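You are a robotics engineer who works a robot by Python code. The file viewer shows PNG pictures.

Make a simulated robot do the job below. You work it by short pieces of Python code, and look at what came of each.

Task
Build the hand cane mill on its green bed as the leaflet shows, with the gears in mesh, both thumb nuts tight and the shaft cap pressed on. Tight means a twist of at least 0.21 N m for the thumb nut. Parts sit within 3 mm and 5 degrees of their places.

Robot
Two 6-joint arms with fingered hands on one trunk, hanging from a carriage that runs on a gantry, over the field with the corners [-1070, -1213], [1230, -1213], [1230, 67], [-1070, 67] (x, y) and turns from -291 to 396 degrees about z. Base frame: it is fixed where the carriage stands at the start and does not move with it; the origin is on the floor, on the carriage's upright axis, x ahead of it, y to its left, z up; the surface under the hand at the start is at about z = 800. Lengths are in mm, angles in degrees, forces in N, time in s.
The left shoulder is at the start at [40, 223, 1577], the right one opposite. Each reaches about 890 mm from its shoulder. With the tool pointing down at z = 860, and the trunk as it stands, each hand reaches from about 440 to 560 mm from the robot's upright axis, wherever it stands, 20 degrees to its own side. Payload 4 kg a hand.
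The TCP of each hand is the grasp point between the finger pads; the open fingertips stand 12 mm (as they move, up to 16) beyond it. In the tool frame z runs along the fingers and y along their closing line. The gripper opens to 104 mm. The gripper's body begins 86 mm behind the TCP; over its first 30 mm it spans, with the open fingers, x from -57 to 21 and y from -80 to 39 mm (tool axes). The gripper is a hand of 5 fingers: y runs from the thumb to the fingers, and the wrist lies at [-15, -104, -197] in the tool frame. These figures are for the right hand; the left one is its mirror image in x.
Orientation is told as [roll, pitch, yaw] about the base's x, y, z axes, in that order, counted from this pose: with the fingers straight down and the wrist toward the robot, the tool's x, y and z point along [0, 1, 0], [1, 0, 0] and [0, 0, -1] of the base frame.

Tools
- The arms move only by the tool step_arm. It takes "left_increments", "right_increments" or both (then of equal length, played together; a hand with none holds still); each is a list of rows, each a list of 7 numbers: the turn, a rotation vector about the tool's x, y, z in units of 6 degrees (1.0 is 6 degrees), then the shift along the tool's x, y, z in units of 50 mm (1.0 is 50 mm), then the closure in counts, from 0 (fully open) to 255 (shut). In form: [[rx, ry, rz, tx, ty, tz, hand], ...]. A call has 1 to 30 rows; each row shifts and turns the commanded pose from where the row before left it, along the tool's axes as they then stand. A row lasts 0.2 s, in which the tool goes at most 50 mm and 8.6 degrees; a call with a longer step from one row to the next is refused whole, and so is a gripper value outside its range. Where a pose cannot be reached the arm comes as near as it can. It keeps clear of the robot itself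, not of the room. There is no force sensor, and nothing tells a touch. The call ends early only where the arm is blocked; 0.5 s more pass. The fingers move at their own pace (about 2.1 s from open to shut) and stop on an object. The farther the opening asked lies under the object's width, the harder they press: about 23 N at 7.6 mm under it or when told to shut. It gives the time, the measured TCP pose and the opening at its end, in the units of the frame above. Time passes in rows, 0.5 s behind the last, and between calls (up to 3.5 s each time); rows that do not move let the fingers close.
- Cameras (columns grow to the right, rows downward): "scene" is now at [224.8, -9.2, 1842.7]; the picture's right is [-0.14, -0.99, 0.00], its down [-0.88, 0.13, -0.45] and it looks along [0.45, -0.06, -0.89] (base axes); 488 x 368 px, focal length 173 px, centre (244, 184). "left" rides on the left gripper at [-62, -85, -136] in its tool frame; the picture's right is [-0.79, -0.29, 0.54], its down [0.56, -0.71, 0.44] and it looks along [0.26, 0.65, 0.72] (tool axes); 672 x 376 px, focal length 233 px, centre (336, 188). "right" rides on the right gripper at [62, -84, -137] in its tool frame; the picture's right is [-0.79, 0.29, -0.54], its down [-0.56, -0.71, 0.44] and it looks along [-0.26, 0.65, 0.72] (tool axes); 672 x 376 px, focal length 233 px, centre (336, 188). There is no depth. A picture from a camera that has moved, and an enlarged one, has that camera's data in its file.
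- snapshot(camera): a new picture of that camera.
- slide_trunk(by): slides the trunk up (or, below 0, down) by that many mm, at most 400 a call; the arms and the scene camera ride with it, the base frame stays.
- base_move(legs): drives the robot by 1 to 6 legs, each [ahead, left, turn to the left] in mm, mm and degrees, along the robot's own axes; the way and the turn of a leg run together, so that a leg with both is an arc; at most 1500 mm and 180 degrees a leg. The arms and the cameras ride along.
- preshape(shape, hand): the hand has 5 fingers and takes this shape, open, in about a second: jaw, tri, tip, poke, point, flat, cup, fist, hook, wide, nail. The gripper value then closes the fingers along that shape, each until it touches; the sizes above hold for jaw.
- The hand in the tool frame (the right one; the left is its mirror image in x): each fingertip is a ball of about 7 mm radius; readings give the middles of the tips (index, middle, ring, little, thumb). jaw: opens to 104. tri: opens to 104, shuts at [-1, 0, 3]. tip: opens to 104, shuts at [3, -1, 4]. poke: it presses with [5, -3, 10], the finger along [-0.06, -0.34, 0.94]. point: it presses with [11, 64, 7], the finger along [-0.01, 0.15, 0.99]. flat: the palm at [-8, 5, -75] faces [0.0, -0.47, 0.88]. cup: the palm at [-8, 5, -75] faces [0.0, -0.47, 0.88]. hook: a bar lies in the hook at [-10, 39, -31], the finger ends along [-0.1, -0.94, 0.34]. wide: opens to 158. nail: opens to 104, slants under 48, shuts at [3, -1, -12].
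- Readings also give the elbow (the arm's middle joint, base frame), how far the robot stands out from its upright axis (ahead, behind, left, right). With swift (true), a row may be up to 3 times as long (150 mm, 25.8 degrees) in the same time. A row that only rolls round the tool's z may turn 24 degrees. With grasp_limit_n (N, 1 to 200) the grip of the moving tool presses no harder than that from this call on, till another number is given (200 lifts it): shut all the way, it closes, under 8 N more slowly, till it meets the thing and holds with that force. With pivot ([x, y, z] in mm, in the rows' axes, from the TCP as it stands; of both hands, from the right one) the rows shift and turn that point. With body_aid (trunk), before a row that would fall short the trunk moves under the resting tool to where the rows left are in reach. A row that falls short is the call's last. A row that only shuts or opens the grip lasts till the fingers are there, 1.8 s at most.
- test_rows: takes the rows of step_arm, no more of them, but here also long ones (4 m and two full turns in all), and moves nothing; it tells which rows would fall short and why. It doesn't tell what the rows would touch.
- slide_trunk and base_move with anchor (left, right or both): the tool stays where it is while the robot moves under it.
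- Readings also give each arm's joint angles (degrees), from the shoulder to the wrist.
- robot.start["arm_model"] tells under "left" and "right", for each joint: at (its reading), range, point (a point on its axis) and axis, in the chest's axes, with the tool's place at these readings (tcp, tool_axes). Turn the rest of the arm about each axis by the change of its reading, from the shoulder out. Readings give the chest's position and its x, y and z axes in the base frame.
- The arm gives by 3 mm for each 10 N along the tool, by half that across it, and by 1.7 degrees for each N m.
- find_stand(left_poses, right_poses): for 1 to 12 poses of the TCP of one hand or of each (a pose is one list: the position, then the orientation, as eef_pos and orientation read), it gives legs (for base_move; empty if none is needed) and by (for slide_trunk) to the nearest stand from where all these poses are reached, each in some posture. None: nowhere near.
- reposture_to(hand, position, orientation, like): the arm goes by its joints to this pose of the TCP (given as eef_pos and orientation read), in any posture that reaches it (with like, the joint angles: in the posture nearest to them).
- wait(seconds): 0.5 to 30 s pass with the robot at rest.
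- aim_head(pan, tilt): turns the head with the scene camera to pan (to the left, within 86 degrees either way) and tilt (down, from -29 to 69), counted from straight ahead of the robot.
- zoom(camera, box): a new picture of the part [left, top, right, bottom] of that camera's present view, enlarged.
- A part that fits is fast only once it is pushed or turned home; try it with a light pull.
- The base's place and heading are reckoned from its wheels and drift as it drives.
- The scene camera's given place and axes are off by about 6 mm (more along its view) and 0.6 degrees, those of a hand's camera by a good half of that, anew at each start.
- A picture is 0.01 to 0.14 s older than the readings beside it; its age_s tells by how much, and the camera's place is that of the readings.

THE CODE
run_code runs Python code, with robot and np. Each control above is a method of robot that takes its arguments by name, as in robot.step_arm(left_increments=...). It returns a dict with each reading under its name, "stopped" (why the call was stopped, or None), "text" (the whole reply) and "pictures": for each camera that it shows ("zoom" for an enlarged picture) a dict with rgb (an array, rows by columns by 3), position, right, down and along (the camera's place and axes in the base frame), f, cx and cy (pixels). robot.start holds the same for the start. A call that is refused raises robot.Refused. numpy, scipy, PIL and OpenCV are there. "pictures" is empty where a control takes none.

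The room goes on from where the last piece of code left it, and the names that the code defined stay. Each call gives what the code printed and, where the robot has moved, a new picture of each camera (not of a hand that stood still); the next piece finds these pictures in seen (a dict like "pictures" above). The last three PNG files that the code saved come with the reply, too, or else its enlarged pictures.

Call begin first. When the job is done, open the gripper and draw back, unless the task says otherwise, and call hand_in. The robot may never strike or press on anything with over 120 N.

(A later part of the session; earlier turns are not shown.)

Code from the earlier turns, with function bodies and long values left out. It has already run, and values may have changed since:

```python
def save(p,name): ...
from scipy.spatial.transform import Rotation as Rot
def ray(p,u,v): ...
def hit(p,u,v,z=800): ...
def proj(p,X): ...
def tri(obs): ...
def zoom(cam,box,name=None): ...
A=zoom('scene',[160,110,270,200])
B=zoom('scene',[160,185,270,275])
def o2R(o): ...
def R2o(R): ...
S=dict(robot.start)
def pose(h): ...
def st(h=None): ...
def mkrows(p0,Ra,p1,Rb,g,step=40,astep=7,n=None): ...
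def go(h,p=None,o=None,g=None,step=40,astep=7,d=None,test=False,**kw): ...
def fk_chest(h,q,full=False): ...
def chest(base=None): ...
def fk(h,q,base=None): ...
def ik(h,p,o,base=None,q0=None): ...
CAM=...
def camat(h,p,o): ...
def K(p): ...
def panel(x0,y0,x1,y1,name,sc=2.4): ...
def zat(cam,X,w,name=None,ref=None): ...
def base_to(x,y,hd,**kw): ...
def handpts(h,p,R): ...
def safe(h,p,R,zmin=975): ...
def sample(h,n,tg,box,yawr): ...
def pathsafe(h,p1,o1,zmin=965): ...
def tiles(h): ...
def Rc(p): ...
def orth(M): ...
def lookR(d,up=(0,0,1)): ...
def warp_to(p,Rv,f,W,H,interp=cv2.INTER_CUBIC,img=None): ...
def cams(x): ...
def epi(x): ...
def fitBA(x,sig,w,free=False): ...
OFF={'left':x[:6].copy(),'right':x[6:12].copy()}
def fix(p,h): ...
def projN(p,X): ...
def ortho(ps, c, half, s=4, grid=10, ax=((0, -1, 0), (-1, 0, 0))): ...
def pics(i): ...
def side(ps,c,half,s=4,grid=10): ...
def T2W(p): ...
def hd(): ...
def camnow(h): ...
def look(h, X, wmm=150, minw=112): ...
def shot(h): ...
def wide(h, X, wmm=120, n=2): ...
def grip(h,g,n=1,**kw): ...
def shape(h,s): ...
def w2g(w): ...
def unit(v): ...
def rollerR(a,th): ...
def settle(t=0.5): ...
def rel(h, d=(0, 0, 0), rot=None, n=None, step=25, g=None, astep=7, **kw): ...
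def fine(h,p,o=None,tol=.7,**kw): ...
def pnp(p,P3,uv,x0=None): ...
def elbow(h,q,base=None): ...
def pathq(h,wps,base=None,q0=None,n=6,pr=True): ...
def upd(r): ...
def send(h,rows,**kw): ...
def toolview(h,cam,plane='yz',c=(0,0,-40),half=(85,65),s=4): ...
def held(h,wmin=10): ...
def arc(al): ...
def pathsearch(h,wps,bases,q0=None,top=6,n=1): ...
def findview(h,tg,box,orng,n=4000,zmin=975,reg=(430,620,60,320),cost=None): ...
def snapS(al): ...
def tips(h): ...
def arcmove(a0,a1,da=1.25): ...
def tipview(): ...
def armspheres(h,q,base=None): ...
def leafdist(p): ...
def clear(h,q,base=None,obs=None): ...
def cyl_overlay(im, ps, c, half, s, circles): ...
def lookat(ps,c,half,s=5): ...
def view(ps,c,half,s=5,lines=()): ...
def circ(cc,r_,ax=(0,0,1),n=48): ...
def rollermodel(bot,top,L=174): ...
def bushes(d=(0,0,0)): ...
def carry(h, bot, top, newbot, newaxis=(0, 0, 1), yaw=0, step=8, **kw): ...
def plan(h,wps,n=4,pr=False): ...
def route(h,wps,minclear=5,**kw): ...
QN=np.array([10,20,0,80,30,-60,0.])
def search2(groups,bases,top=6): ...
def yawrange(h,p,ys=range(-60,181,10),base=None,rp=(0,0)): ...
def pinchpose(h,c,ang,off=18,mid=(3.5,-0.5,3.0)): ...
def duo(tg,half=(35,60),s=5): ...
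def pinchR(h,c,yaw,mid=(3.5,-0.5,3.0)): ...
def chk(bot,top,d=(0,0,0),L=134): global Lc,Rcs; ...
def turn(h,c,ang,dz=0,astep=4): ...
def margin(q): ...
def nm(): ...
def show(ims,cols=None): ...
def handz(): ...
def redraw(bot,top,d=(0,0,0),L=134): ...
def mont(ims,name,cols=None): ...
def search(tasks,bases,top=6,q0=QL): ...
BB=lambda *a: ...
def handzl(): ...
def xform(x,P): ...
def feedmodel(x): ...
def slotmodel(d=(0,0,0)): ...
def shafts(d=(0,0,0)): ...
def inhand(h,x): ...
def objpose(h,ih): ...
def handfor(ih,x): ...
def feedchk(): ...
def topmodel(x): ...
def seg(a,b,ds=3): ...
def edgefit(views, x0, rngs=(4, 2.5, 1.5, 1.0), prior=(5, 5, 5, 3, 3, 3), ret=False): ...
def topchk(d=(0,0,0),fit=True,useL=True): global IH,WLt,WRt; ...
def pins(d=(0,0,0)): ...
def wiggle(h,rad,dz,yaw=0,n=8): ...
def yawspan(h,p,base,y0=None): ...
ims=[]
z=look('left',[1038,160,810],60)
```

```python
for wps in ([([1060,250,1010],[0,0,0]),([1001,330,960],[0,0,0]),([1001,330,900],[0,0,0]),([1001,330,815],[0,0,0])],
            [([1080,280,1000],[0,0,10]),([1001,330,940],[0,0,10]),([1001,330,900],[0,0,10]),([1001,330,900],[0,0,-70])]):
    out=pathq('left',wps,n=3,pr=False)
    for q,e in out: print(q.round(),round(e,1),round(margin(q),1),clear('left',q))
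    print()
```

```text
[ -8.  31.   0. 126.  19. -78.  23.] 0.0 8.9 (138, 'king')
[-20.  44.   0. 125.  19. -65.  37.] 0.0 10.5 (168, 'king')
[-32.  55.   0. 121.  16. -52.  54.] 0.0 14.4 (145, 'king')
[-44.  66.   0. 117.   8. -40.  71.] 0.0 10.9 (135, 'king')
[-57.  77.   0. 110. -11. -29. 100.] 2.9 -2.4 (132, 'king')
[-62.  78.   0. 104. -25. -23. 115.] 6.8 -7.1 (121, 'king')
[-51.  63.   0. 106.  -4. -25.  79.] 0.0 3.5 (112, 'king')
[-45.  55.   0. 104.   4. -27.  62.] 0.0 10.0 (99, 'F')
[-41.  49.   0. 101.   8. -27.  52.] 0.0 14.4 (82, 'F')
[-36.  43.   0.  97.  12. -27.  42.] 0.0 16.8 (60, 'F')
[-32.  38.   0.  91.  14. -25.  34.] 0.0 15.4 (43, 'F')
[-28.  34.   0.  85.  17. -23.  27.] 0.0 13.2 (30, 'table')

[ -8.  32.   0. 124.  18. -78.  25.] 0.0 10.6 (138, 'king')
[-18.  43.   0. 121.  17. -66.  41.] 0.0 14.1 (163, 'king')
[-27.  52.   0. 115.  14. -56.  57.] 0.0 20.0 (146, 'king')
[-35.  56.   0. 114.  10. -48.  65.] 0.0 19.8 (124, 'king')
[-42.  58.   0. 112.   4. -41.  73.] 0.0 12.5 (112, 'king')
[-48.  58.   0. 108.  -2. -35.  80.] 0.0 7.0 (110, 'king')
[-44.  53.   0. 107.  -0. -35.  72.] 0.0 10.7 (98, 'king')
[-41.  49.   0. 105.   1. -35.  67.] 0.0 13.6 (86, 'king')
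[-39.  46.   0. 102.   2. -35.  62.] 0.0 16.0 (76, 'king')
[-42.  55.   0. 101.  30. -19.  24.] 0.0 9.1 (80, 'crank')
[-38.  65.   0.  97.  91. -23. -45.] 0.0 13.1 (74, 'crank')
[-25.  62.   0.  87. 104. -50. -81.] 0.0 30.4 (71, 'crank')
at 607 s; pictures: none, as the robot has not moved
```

```python
def sweep(h,p,base,ys,pr=False):
    y0=ys[len(ys)//2];q0,e=ik(h,np.array(p,float),[0,0,y0],base,QN*[1,1,1,1,1,1,0]);out={}
    for sq in (ys[len(ys)//2:],ys[len(ys)//2::-1]):
        q=q0
        for y in sq:
            q,e=ik(h,np.array(p,float),[0,0,y],base,q);out[y]=(q,e)
    if pr:
        for y in ys: print(y,out[y][0].round(),round(out[y][1],1),round(margin(out[y][0])),clear(h,out[y][0],base))
    return min(margin(q) if e<1 else -50 for q,e in out.values())
for b in ([577,-91,-15,1445],[520,-60,-20,1445],[520,-20,-30,1445],[540,-110,-10,1445],[500,-90,-15,1445]):
    print(b,'stud',round(sweep('left',[958,187,935],b,list(range(-120,91,30)))),'n1',round(sweep('left',[1001,330,815],b,list(range(-60,31,30)))),round(sweep('left',[1001,330,960],b,list(range(-60,31,30)))),'n2',round(sweep('left',[1038,160,815],b,list(range(-130,-9,30)))))
sweep('left',[958,187,935],[520,-60,-20,1445],list(range(-150,121,30)),True)
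```

```text
[577, -91, -15, 1445] stud 8 n1 14 -50 n2 12
[520, -60, -20, 1445] stud 4 n1 16 -50 n2 14
[520, -20, -30, 1445] stud -2 n1 5 -50 n2 18
[540, -110, -10, 1445] stud 3 n1 21 21 n2 -50
[500, -90, -15, 1445] stud 6 n1 19 18 n2 -50
-150 [   2.   32.    0.   96.   65. -115. -117.] 10.7 -5 (38, 'pf')
-120 [ -6.  41.   0. 100.  78. -93. -92.] 0.0 17 (40, 'pf')
-90 [-19.  49.   0. 108.  80. -65. -66.] 0.0 27 (40, 'pf')
-60 [-30.  50.   0. 116.  60. -44. -29.] 0.0 19 (40, 'pf')
-30 [-33.  37.   0. 119.  24. -45.  10.] 0.0 16 (40, 'pf')
0 [-29.  21.   0. 119.  -3. -56.  37.] 0.0 16 (40, 'pf')
30 [-23.   8.   0. 115. -23. -71.  58.] 0.0 19 (40, 'pf')
60 [-14.   2.   0. 108. -35. -87.  80.] 0.0 13 (40, 'pf')
90 [  -5.    1.    0.  100.  -35. -106.  103.] 0.0 4 (40, 'pf')
120 [   1.    3.    0.   90.  -26. -115.  132.] 32.4 -5 (17, 'pf')
at 607 s; pictures: none, as the robot has not moved
```

```python
route('left',[([1045,160,1000],[0,0,-15]),([1045,160,950],[0,0,30])])
A=wide('left',[1038,160,810],60,1);As=wide('left',[958,187,930],50,1)
route('left',[([1045,160,950],[0,0,-45]),([1042,160,950],[0,0,-120]),([1038,160,880],[0,0,-120])])
B=wide('left',[1038,160,810],60,1)
show([ortho(A,[1038,160,816],30,10,5),ortho(B,[1038,160,816],30,10,5),view(A,[1038,160,810],30,10),view(B,[1038,160,810],30,10)],2)
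st('left')
```

```text
left [1035.9, 159.7, 880.3] [-0.4, 0.1, -119.9] w 60.1 j [8.3, 26.2, 0.0, 80.2, 61.2, -101.1, -105.4]
at 617 s; pictures: scene, left, p033.png
```

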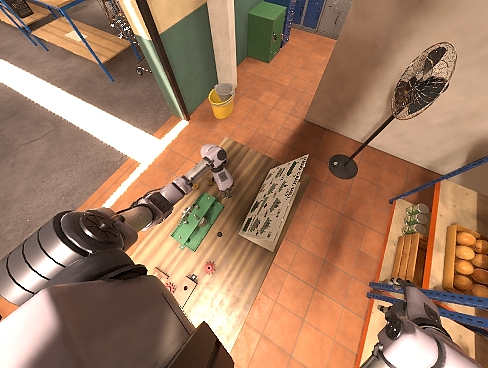

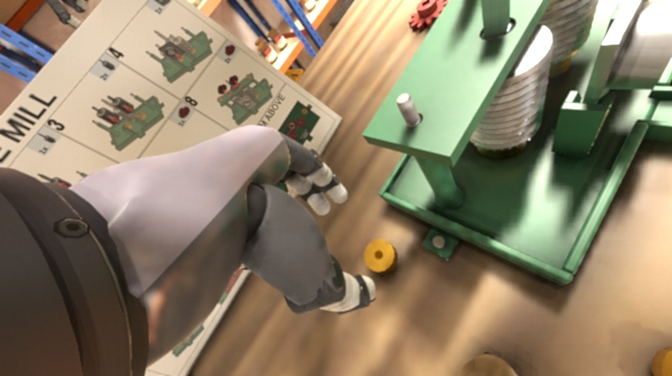

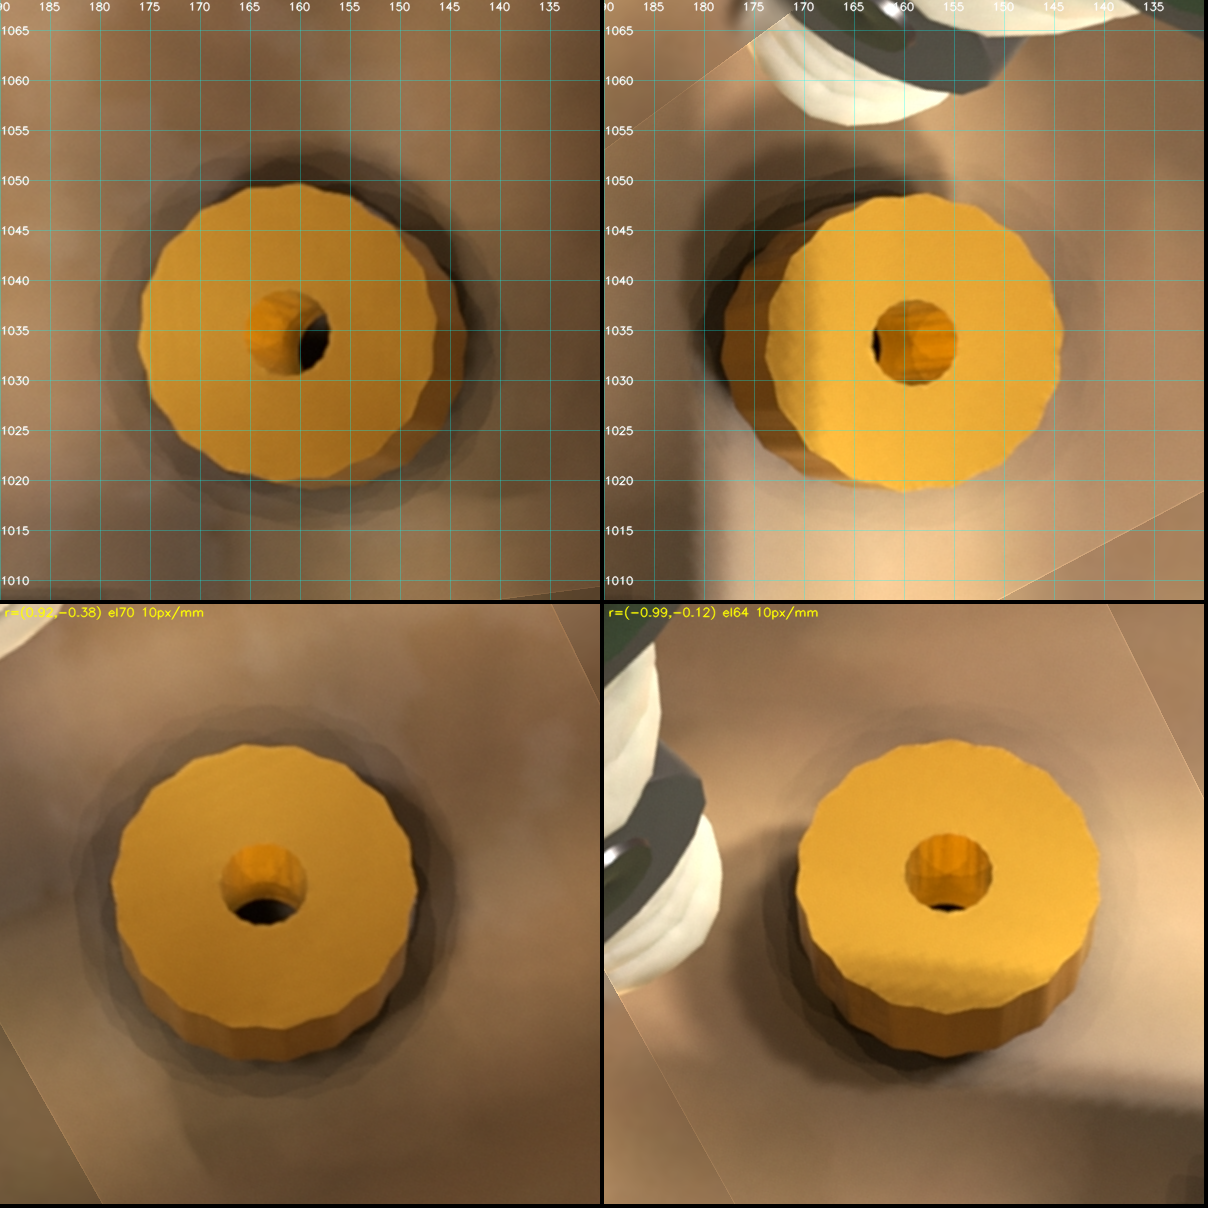

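```python
Bs=wide('left',[958,187,930],50,1)
def studm(c): return [circ([c[0],c[1],937],4),circ([c[0],c[1],920.3],4)]
ims=[view(As,[958,187,930],20,12,studm([958,186.8])),view(Bs,[958,187,930],20,12,studm([958,186.8]))]
grip('left',w2g(52),1)
R_=o2R([0,0,-120]);nut=np.array([1034.2,160,811])
pg=nut-R_@np.array([1.3,0.5,4.0])
go('left',pg+[0,0,25],R_);settle();go('left',pg,R_,step=10);settle()
st('left');tips('left')
C=wide('left',nut,70,1)
ims+=[ortho(C,[1034,160,816],30,8,5),view(C,nut,40,6)]
show(ims,2)
```

```text
left [1032.9, 160.5, 814.0] [0.2, -0.3, -120.0] w 51.1 j [12.5, 21.7, 0.0, 63.0, 55.2, -94.0, -117.2]
  tips [-8.4, 32.8, 4.2] [10.0, 32.8, 3.6] [-0.2, -34.5, 2.7] w 51.1
at 621 s; pictures: scene, left, p034.png
```

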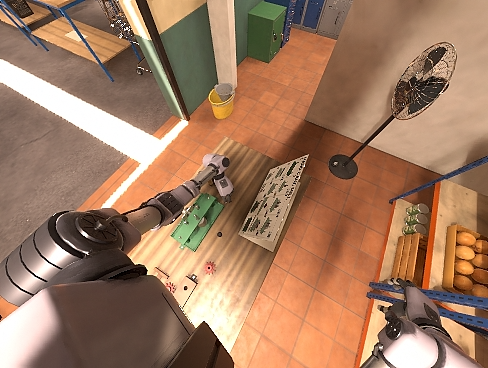

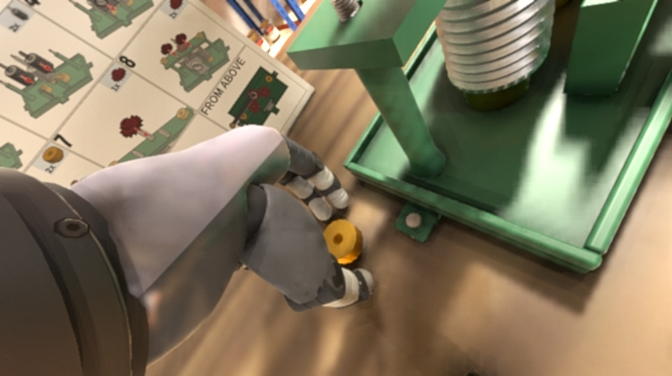

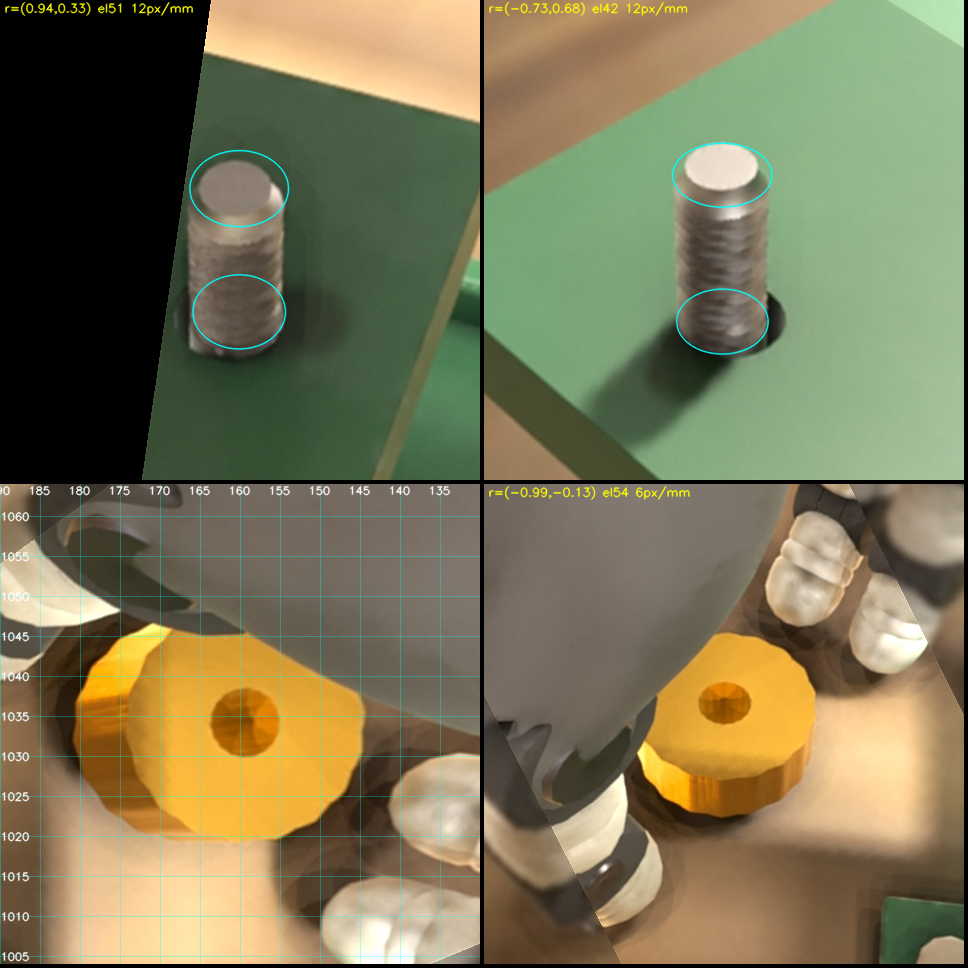

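```python
rel('left',(0.3,-0.5,0.7))
grip('left',w2g(36),1);grip('left',w2g(28),2);tips('left');grip('left',w2g(16),3);settle();tips('left');st('left')
C=wide('left',nut,70,1)
show([ortho(C,[1034,160,816],30,8,5),view(C,nut,40,6)],2)
```

```text
tips [-6.9, 19.5, 2.7] [9.6, 21.2, 3.0] [-1.2, -18.1, 2.2] w 27.8
  tips [-6.6, 18.0, 3.9] [9.7, 19.7, 2.6] [-1.9, -17.0, 1.7] w 22.9
left [1032.4, 160.6, 814.9] [0.2, -0.3, -120.0] w 22.9 j [12.4, 21.8, 0.0, 63.3, 55.3, -94.2, -116.9]
at 625 s; pictures: scene, left, p035.png
```

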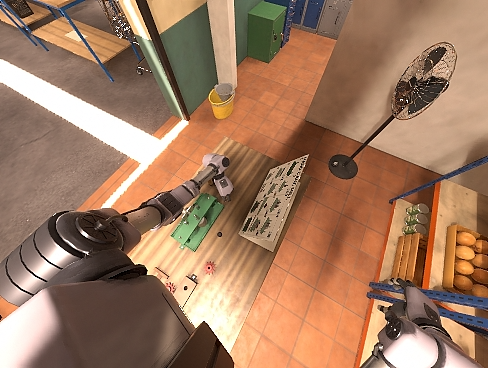

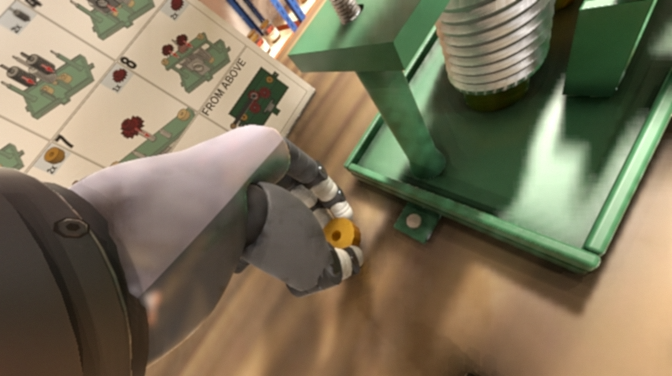

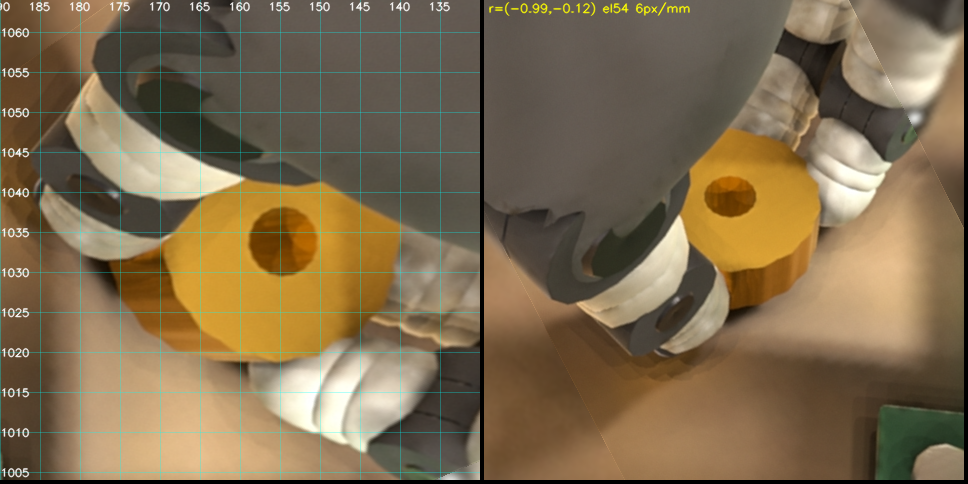

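```python
rel('left',(0,0,50),step=15);settle();tips('left');st('left')
p,R=pose('left');c0=p+R@np.array([1,1,-1.5])
C=wide('left',c0,50,1)
show([view(C,c0,25,16)],1)
```

```text
  tips [-6.6, 18.0, 3.9] [9.7, 19.7, 2.6] [0.3, -17.5, 2.7] w 22.9
left [1031.9, 159.4, 864.2] [0.2, -0.3, -120.0] w 22.9 j [8.0, 25.4, 0.0, 77.9, 60.4, -99.3, -107.7]
at 627 s; pictures: scene, left, p036.png
```

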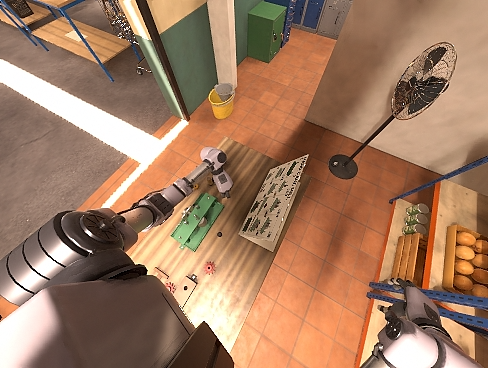

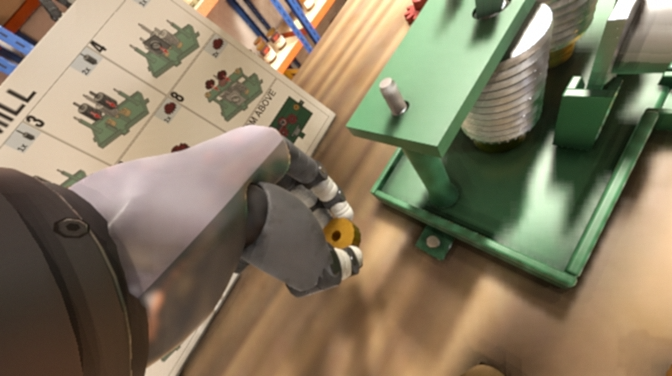

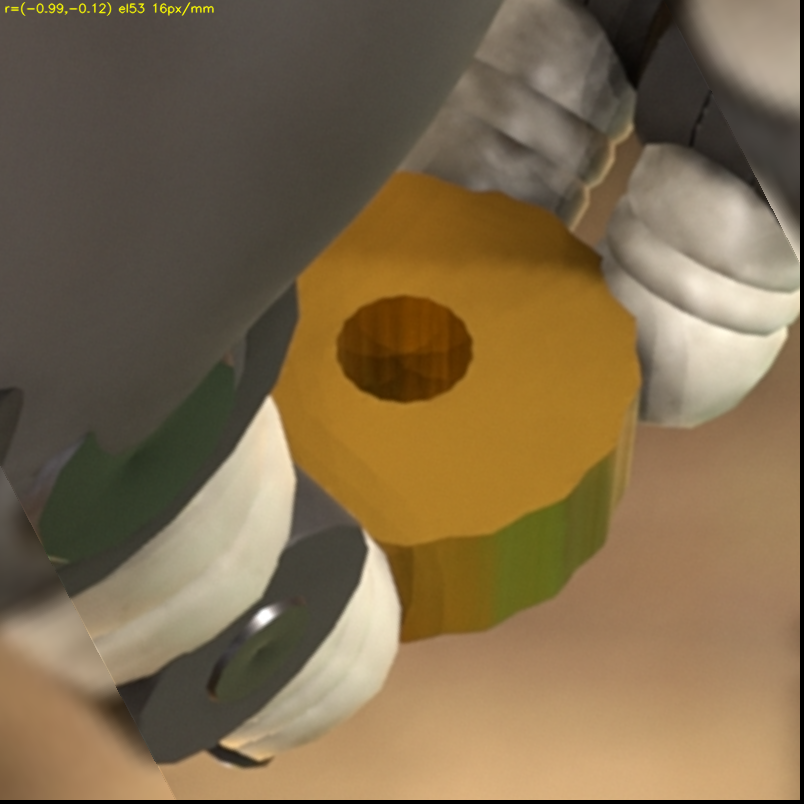

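```python
def arc(c,r,a0,a1,n=24):
    t=np.radians(np.linspace(a0,a1,n+1));return np.array(c,float)+r*np.c_[np.cos(t),np.sin(t),0*t]
def nutfit(h,C,yaw):
    p,R=pose(h);c0=p+R@np.array([2,1.5,-2.5])
    az=np.degrees(np.arctan2(*(C[0]['position']-c0)[[1,0]]))
    L_=[circ([0,0,0],4.28),arc([0,0,0],14.85,az-5,az+180,40),arc([0,0,-10],14.85,az+5,az+70,16)]
    x=edgefit([(C,L_)],np.r_[c0,0,0,0],rngs=(2.5,1.5,1,.6),prior=(3,3,3,3,3,.01))
    ih=inhand(h,x);print('in hand',ih[0],'axis',ih[1][:,2])
    cam=R.T@(C[0]['position']-p);d=ih[0]-cam
    for z in (-1,-2,-3,-4,-5,-6): print(z,(cam+d*(z-cam[2])/d[2]).round(1),end='; ')
    return x,ih,view(C,c0,25,14,[xform(x,l) for l in L_])
x,IH,im=nutfit('left',C,-120);show([im],1)
```

```text
fit [1032.28  155.72  867.96    2.12   -0.81   -0.  ] n 104 med 0.05 inl 0.96
in hand [ 2.18  3.02 -3.73] axis [ 0.01  0.04 -1.  ]
-1 [ 3.4  4.7 -1. ]; -2 [ 3.   4.1 -2. ]; -3 [ 2.5  3.5 -3. ]; -4 [ 2.1  2.9 -4. ]; -5 [ 1.6  2.2 -5. ]; -6 [ 1.2  1.6 -6. ];
at 627 s; pictures: p037.png
```

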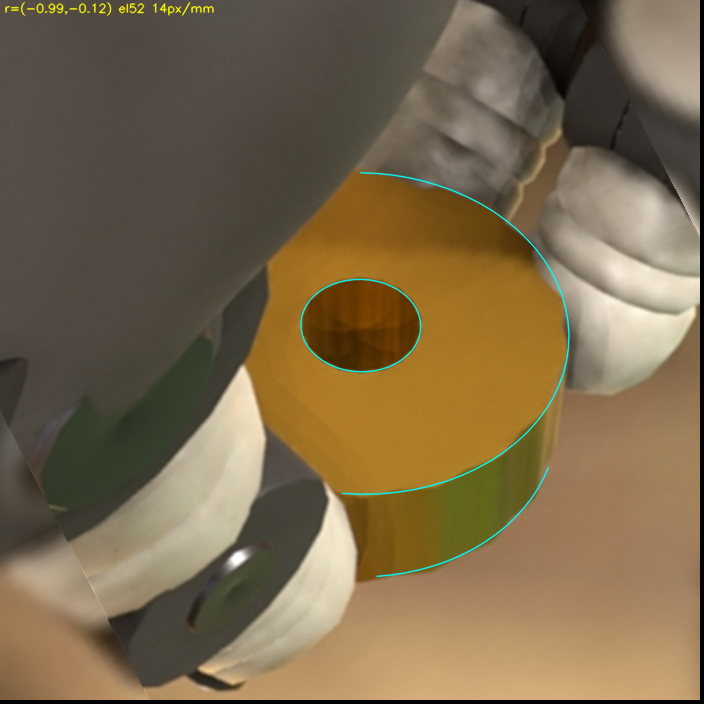

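```python
IH=(np.array([2.1,2.8,-3.9]),IH[1])
def nutpose(c,z,ang): return handfor(IH,np.array([c[0],c[1],z,0,0,ang],float))
stud=[958,186.8]
wps=[nutpose([1035,160],990,0),nutpose([1020,170],1000,70),nutpose([1000,180],1000,140),nutpose(stud,990,200),nutpose(stud,960,200)]
print([R2o(R).round() for p,R in wps]);plan('left',wps)
route('left',wps[:-1]);held('left');go('left',*wps[-1],step=10);settle();st('left');tips('left')
C=wide('left',[958,186.8,945],60,1)
x=objpose('left',IH);print(x)
L_=[xform(x,circ([0,0,0],4.28)),xform(x,circ([0,0,0],14.85))]+studm(stud)
show([view(C,[958,186.8,945],35,10,L_)],1)
```

```text
[array([   1.,   -3., -120.]), array([  1.,  -3., -50.]), array([ 1., -3., 20.]), array([ 1., -3., 80.]), array([ 1., -3., 80.])]
err 0.0 margin 5.6 [   5.   38.    0.   99.   80. -104.  -90.] clear (52, 'pf') end [-14.  -4.   0. 110. -44. -98.  89.]
left [960.8, 185.5, 956.1] [0.4, -2.3, 80.0] w 22.4 j [-13.8, -3.3, 0.0, 110.3, -42.8, -97.9, 88.8]
  tips [-6.6, 18.0, 3.9] [10.0, 19.1, 3.4] [-1.4, -16.5, 1.9] w 22.4
[ 959.22  188.46  960.12    0.1    -0.4  -160.  ]
at 638 s; pictures: scene, left, p038.png
```

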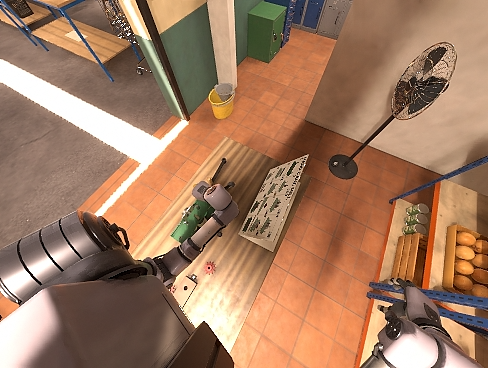

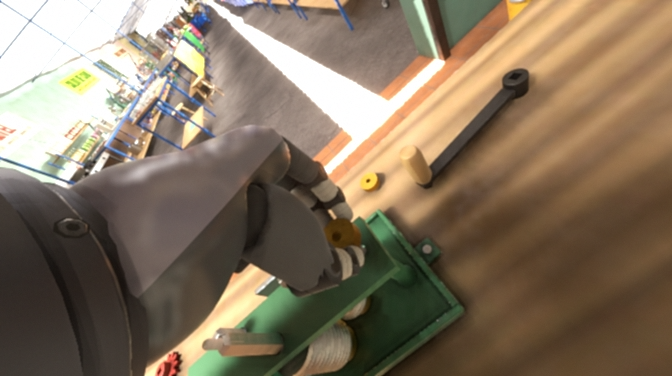

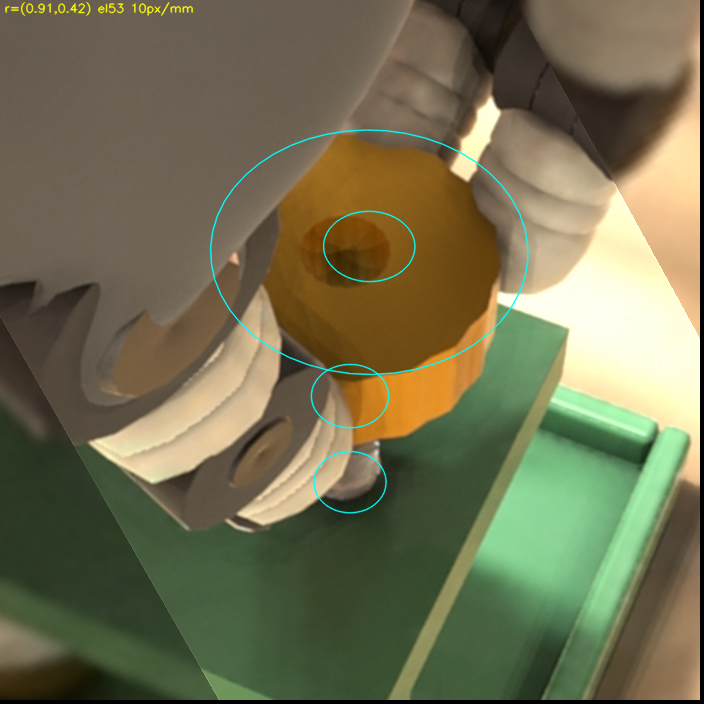

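```python
print(camnow('left')['position'],[c['position'] for c in C])
r=robot.snapshot(camera='left');print(r.get('left_eef_pos'),r.get('left_orientation'),S['left_eef_pos'])
settle();st('left')
```

```text
[1007.1    85.57 1088.14] [array([1003.76,   88.51, 1092.7 ]), array([1003.76,   88.51, 1092.7 ])]
None None [960.8, 185.5, 956.1]
left [960.8, 185.5, 956.1] [0.4, -2.3, 80.0] w 22.4 j [-13.8, -3.3, 0.0, 110.3, -42.8, -97.9, 88.8]
at 639 s; pictures: scene
```

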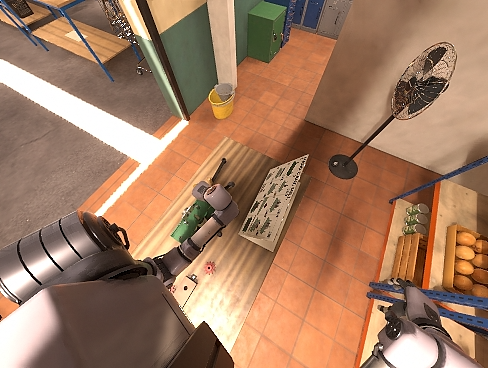

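```python
def cpose(h,pic):
    # pseudo tool pose from a (fixed) picture, with the mount's offset taken out
    c,M=CAM[h];Rw=np.array([pic['right'],pic['down'],pic['along']]).T
    Rw0=Rw@Rot.from_rotvec(np.radians(OFF[h][3:])).as_matrix().T;pos=np.array(pic['position'])-Rw0@OFF[h][:3]
    R=Rw0@orth(np.array(M));return pos-R@c,R
p,R=cpose('left',C[0]);print(p,R2o(R),CAM['left'],OFF['left'])
def nutfit(h,C,dz=0):
    p,R=cpose(h,C[0]);c0=p+R@np.array([2,1.5,-3+dz])
    az=np.degrees(np.arctan2(*(C[0]['position']-c0)[[1,0]]))
    L_=[circ([0,0,0],4.28),arc([0,0,0],14.85,az-5,az+180,40),arc([0,0,-10],14.85,az+5,az+70,16)]
    x=edgefit([(C,L_)],np.r_[c0,0,0,0],rngs=(2.5,1.5,1,.6),prior=(3,3,3,3,3,.01))
    ih=(R.T@(x[:3]-p),R.T@Rot.from_rotvec(np.radians(x[3:])).as_matrix());print('in hand',ih[0],'axis',ih[1][:,2])
    cam=R.T@(C[0]['position']-p);d=ih[0]-cam
    for z in (-1,-2,-3,-4,-5,-6): print(z,(cam+d*(z-cam[2])/d[2]).round(1),end='; ')
    print()
    return x,ih,[xform(x,l) for l in L_]
x,ih,L_=nutfit('left',C)
show([view(C,[958,186.8,945],35,12,L_+studm(stud))],1)
```

```text
[959.39 186.   957.29] [ 0.48 -2.33 79.91] (array([ -62.,  -85., -136.]), array([[-0.79, -0.29,  0.54],
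       [ 0.56, -0.71,  0.44],
       [ 0.26,  0.65,  0.72]])) [-4.4  -1.82 -0.28 -0.14  0.29  0.09]
fit [956.97 187.82 958.85  -0.21   0.31  -0.  ] n 104 med 0.08 inl 0.94
in hand [ 2.71  1.44 -1.49] axis [ 0.    0.05 -1.  ]
-1 [ 2.9  1.7 -1. ]; -2 [ 2.5  1.1 -2. ]; -3 [ 2.   0.5 -3. ]; -4 [ 1.6 -0.1 -4. ]; -5 [ 1.1 -0.7 -5. ]; -6 [ 0.7 -1.3 -6. ];
at 639 s; pictures: p039.png
```

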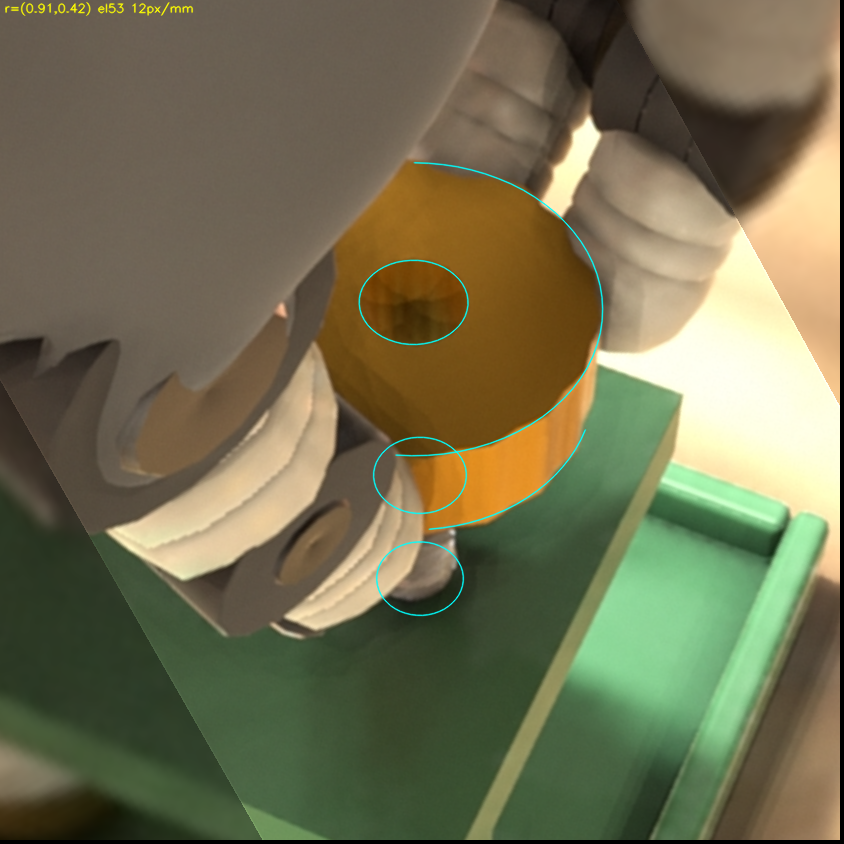

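```python
def nutlook(h,stud,s=8,half=32,dz=0):
    p,R=pose(h);C=wide(h,p+[0,0,-8],55,1);x,ih,L_=nutfit(h,C,dz)
    return view(C,[stud[0],stud[1],p[2]-8],half,s,L_+studm(stud))
ims=[]
for dz in (4,2,2):
    rel('left',(0,0,-dz),n=2);settle();st('left');ims.append(nutlook('left',stud))
show(ims,3)
```

```text
left [961.9, 185.2, 951.3] [0.4, -2.3, 80.0] w 22.6 j [-13.9, -3.3, 0.0, 109.6, -42.8, -97.3, 89.3]
fit [958.56 187.44 955.65  -0.97   0.65  -0.  ] n 104 med 0.08 inl 0.94
in hand [ 2.94  1.53 -1.97] axis [-0.    0.06 -1.  ]
-1 [ 3.4  2.1 -1. ]; -2 [ 2.9  1.5 -2. ]; -3 [ 2.5  0.9 -3. ]; -4 [ 2.   0.3 -4. ]; -5 [ 1.6 -0.3 -5. ]; -6 [ 1.1 -0.9 -6. ]; 
left [961.9, 184.1, 949.8] [0.4, -2.3, 80.0] w 22.9 j [-14.0, -3.3, 0.0, 109.3, -42.7, -97.0, 89.6]
fit [957.93 186.13 952.07   0.04   1.57  -0.  ] n 103 med 0.11 inl 0.92
in hand [ 2.66  1.43 -1.71] axis [-0.02  0.04 -1.  ]
-1 [ 3.   1.9 -1. ]; -2 [ 2.5  1.3 -2. ]; -3 [ 2.1  0.6 -3. ]; -4 [ 1.6  0.  -4. ]; -5 [ 1.2 -0.6 -5. ]; -6 [ 0.7 -1.2 -6. ]; 
left [961.9, 184.9, 946.9] [0.4, -2.3, 80.0] w 22.4 j [-14.0, -3.3, 0.0, 109.0, -42.7, -96.8, 89.9]
fit [957.33 188.3  948.73  -0.17   1.35   0.  ] n 103 med 0.12 inl 0.93
in hand [ 3.08  2.14 -0.5 ] axis [-0.01  0.05 -1.  ]
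-1 [ 2.9  1.8 -1. ]; -2 [ 2.4  1.2 -2. ]; -3 [ 1.9  0.6 -3. ]; -4 [ 1.5  0.  -4. ]; -5 [ 1.  -0.6 -5. ]; -6 [ 0.6 -1.2 -6. ];
at 643 s; pictures: scene, left, p040.png
```

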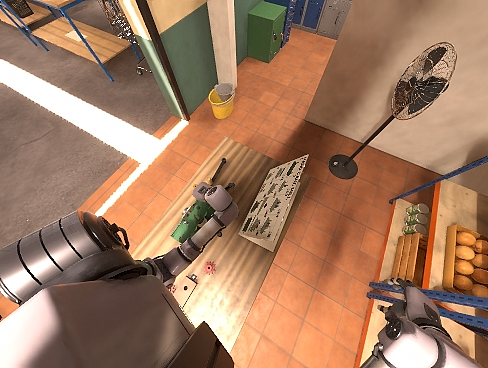

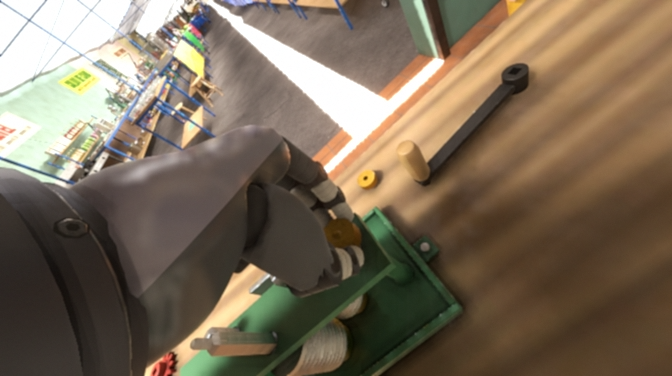

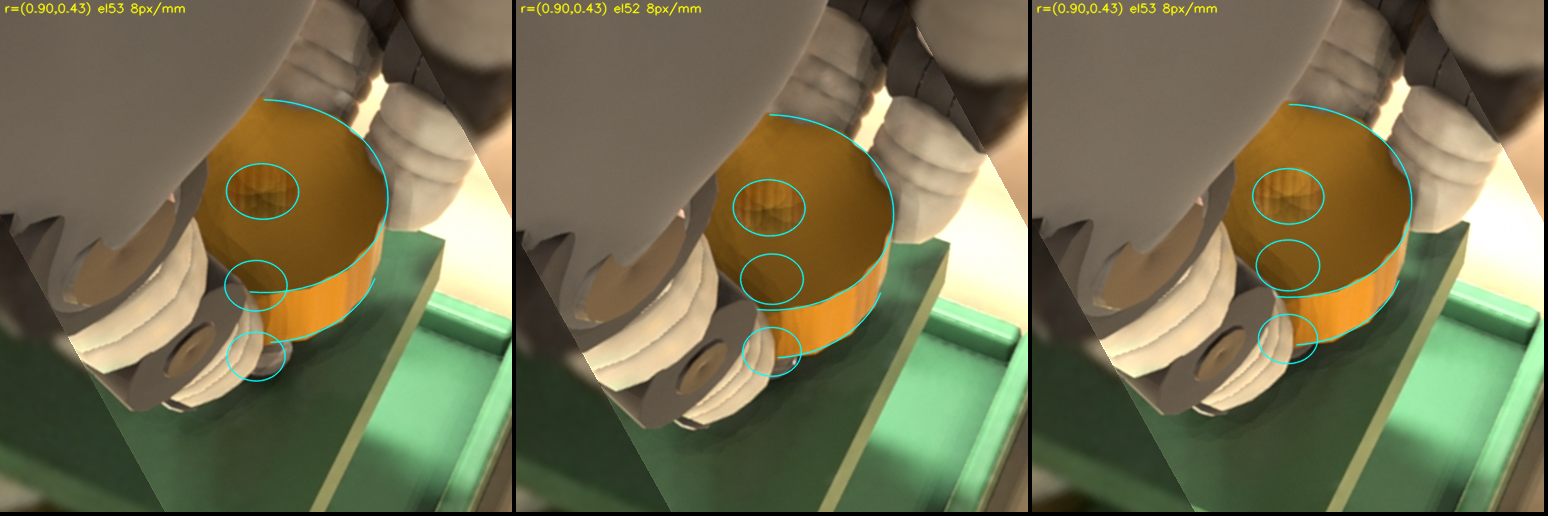

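```python
def fkp(h):
    r_=fk(h,np.array(S[h+'_joint angles']));return np.array(r_[0]).round(1)
print(fkp('left'))
ims=[]
for dz in (2,2,2):
    rel('left',(0,0,-dz),n=2);settle();st('left');print(fkp('left'));ims.append(nutlook('left',stud))
show(ims,3)
```

```text
[961.  185.1 947.3]
left [960.6, 183.8, 946.2] [0.3, -2.1, 80.0] w 22.4 j [-14.2, -3.2, 0.0, 108.8, -42.5, -96.5, 90.2]
[960.6 185.1 945. ]
fit [958.33 186.24 947.76  -1.21  -0.35  -0.  ] n 100 med 0.14 inl 0.92
in hand [ 2.73  1.45 -1.45] axis [ 0.01  0.06 -1.  ]
-1 [ 2.9  1.7 -1. ]; -2 [ 2.5  1.1 -2. ]; -3 [ 2.   0.5 -3. ]; -4 [ 1.6 -0.1 -4. ]; -5 [ 1.1 -0.7 -5. ]; -6 [ 0.7 -1.3 -6. ]; 
left [960.4, 185.1, 943.1] [0.3, -2.1, 80.0] w 22.3 j [-14.2, -3.1, 0.0, 108.6, -42.4, -96.3, 90.4]
[961.2 185.5 944. ]
fit [957.15 185.67 946.62  -1.21  -1.23  -0.  ] n 101 med 0.11 inl 0.92
in hand [ 2.76  0.83 -2.19] axis [ 0.03  0.06 -1.  ]
-1 [ 3.3  1.6 -1. ]; -2 [ 2.8  0.9 -2. ]; -3 [ 2.4  0.3 -3. ]; -4 [ 1.9 -0.3 -4. ]; -5 [ 1.5 -0.9 -5. ]; -6 [ 1.  -1.5 -6. ]; 
left [961.6, 185.2, 941.7] [0.3, -2.1, 80.0] w 22.3 j [-14.3, -3.1, 0.0, 108.2, -42.3, -96.0, 90.7]
[960.6 185.4 941.2]
fit [956.88 187.07 945.77  -1.31  -1.11  -0.  ] n 104 med 0.09 inl 0.91
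in hand [ 2.68  0.63 -2.54] axis [ 0.03  0.06 -1.  ]
-1 [ 3.4  1.6 -1. ]; -2 [ 2.9  1.  -2. ]; -3 [ 2.5  0.3 -3. ]; -4 [ 2.  -0.3 -4. ]; -5 [ 1.6 -0.9 -5. ]; -6 [ 1.1 -1.5 -6. ];
at 647 s; pictures: scene, left, p041.png
```

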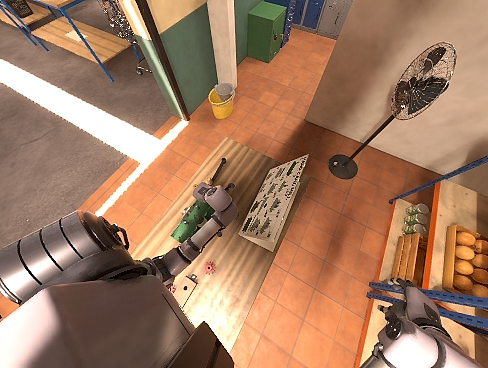

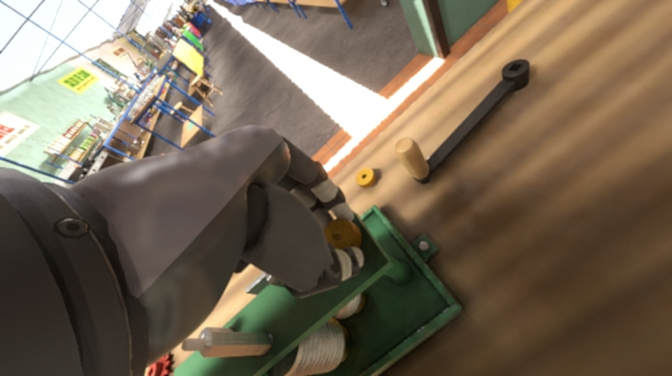

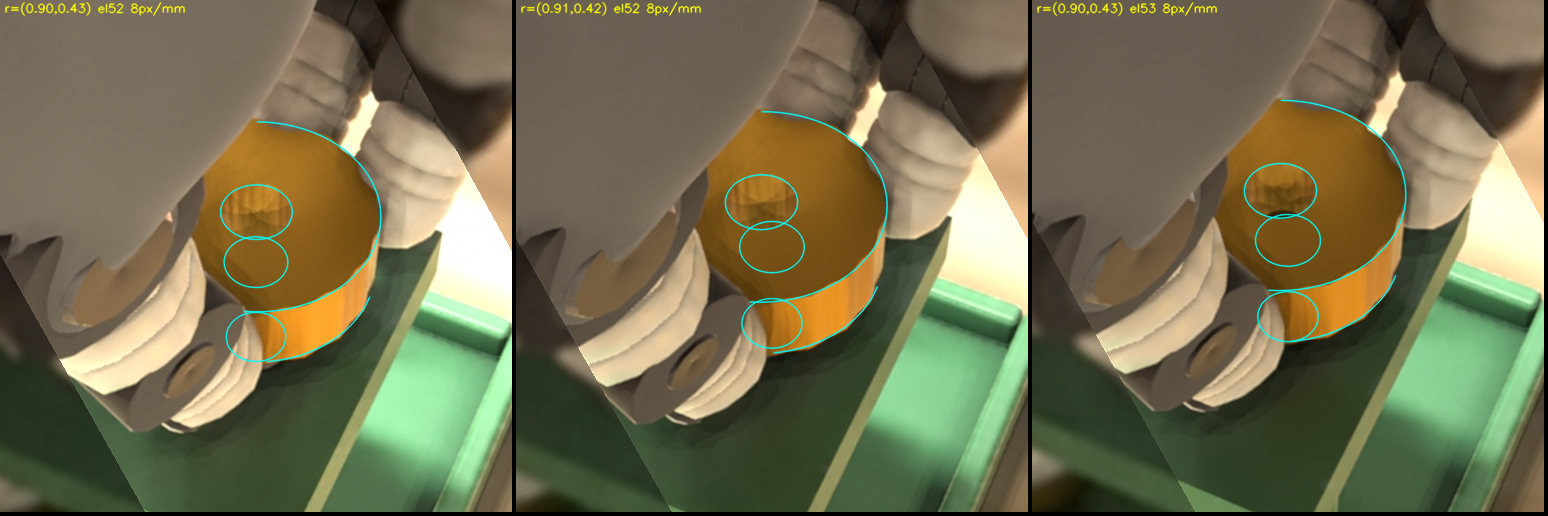

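```python
def holeview(h,s=22,half=9):
    p,R=pose(h);z=look(h,p+[0,0,2],30);p,R=cpose(h,z);c0=p+R@np.array([2.5,1.0,-2])
    return view(z,c0,half,s)
ims=[holeview('left')]
for dz in (2,2,2):
    rel('left',(0,0,-dz),n=2);settle();st('left');print(fkp('left'));tips('left');ims.append(holeview('left'))
show(ims,4)
```

```text
left [960.4, 184.7, 940.6] [0.3, -2.1, 80.0] w 22.3 j [-14.3, -3.1, 0.0, 108.0, -42.3, -95.8, 90.9]
[960.9 185.2 940.2]
  tips [-6.6, 17.2, 4.1] [10.0, 19.0, 3.5] [-0.3, -17.2, 0.9] w 22.3
left [960.6, 183.7, 937.7] [0.2, -2.2, 80.0] w 22.3 j [-14.4, -3.0, 0.0, 107.6, -42.1, -95.5, 91.1]
[961.1 184.9 937.2]
  tips [-6.6, 17.2, 4.1] [10.0, 19.0, 3.5] [-0.3, -17.2, 0.9] w 22.3
left [960.8, 183.8, 937.1] [0.3, -2.2, 80.1] w 22.9 j [-14.3, -3.1, 0.0, 107.4, -42.2, -95.4, 91.2]
[961.6 184.4 936.6]
  tips [-6.6, 17.2, 4.1] [10.0, 19.0, 3.5] [-0.3, -17.2, 0.9] w 22.9
at 650 s; pictures: scene, left, p042.png
```

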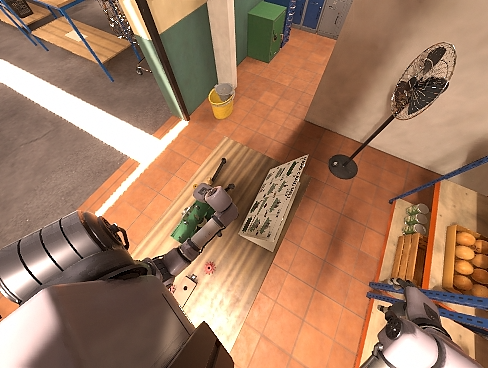

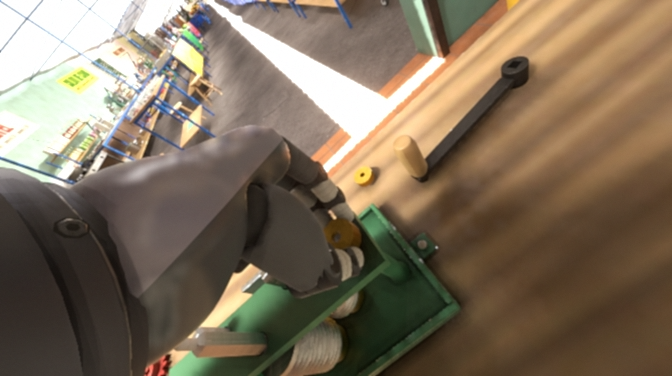

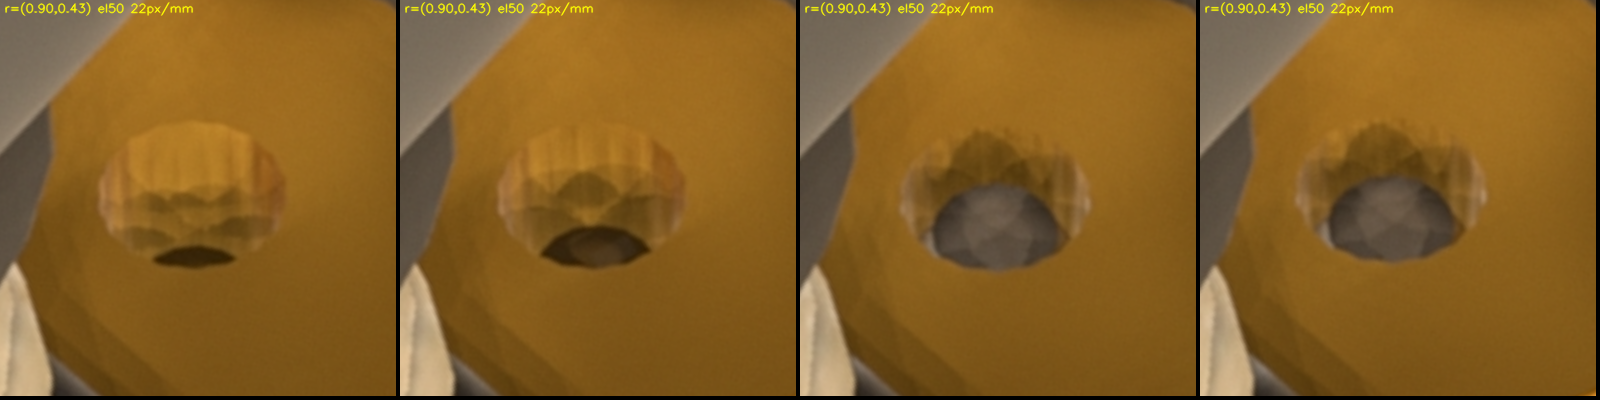

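```python
NC=np.array([2.5,1.0,3.0])
def nturn(h,ang,dz=0,astep=6,nc=None):
    p,R=pose(h);turn(h,p+R@(NC if nc is None else nc),ang,dz,astep);settle();st(h);tips(h)
def nview(h): return holeview(h,11,20)
ims=[nview('left')]
for a in (-45,-70,-80):
    nturn('left',a,-0.2);ims.append(nview('left'))
show(ims,4)
```

```text
left [958.8, 182.9, 936.3] [0.4, -2.0, 34.9] w 22.4 j [-28.7, 3.8, 0.0, 118.4, -29.5, -67.2, 58.8]
  tips [-6.6, 17.2, 4.1] [10.0, 19.0, 3.5] [-1.7, -16.9, 2.1] w 22.4
left [954.7, 185.1, 936.5] [0.6, -2.0, -35.0] w 22.6 j [-42.6, 42.3, 0.0, 122.6, 27.5, -35.1, 4.6]
  tips [-7.0, 16.1, 2.9] [10.0, 19.0, 3.5] [0.9, -16.3, 1.6] w 22.6
left [953.8, 189.6, 936.1] [0.4, -1.9, -115.0] w 22.6 j [-15.1, 46.9, 0.0, 106.6, 83.9, -85.4, -90.7]
  tips [-7.0, 16.1, 2.9] [10.0, 19.0, 3.5] [0.9, -16.3, 1.6] w 22.6
at 660 s; pictures: scene, left, p043.png
```

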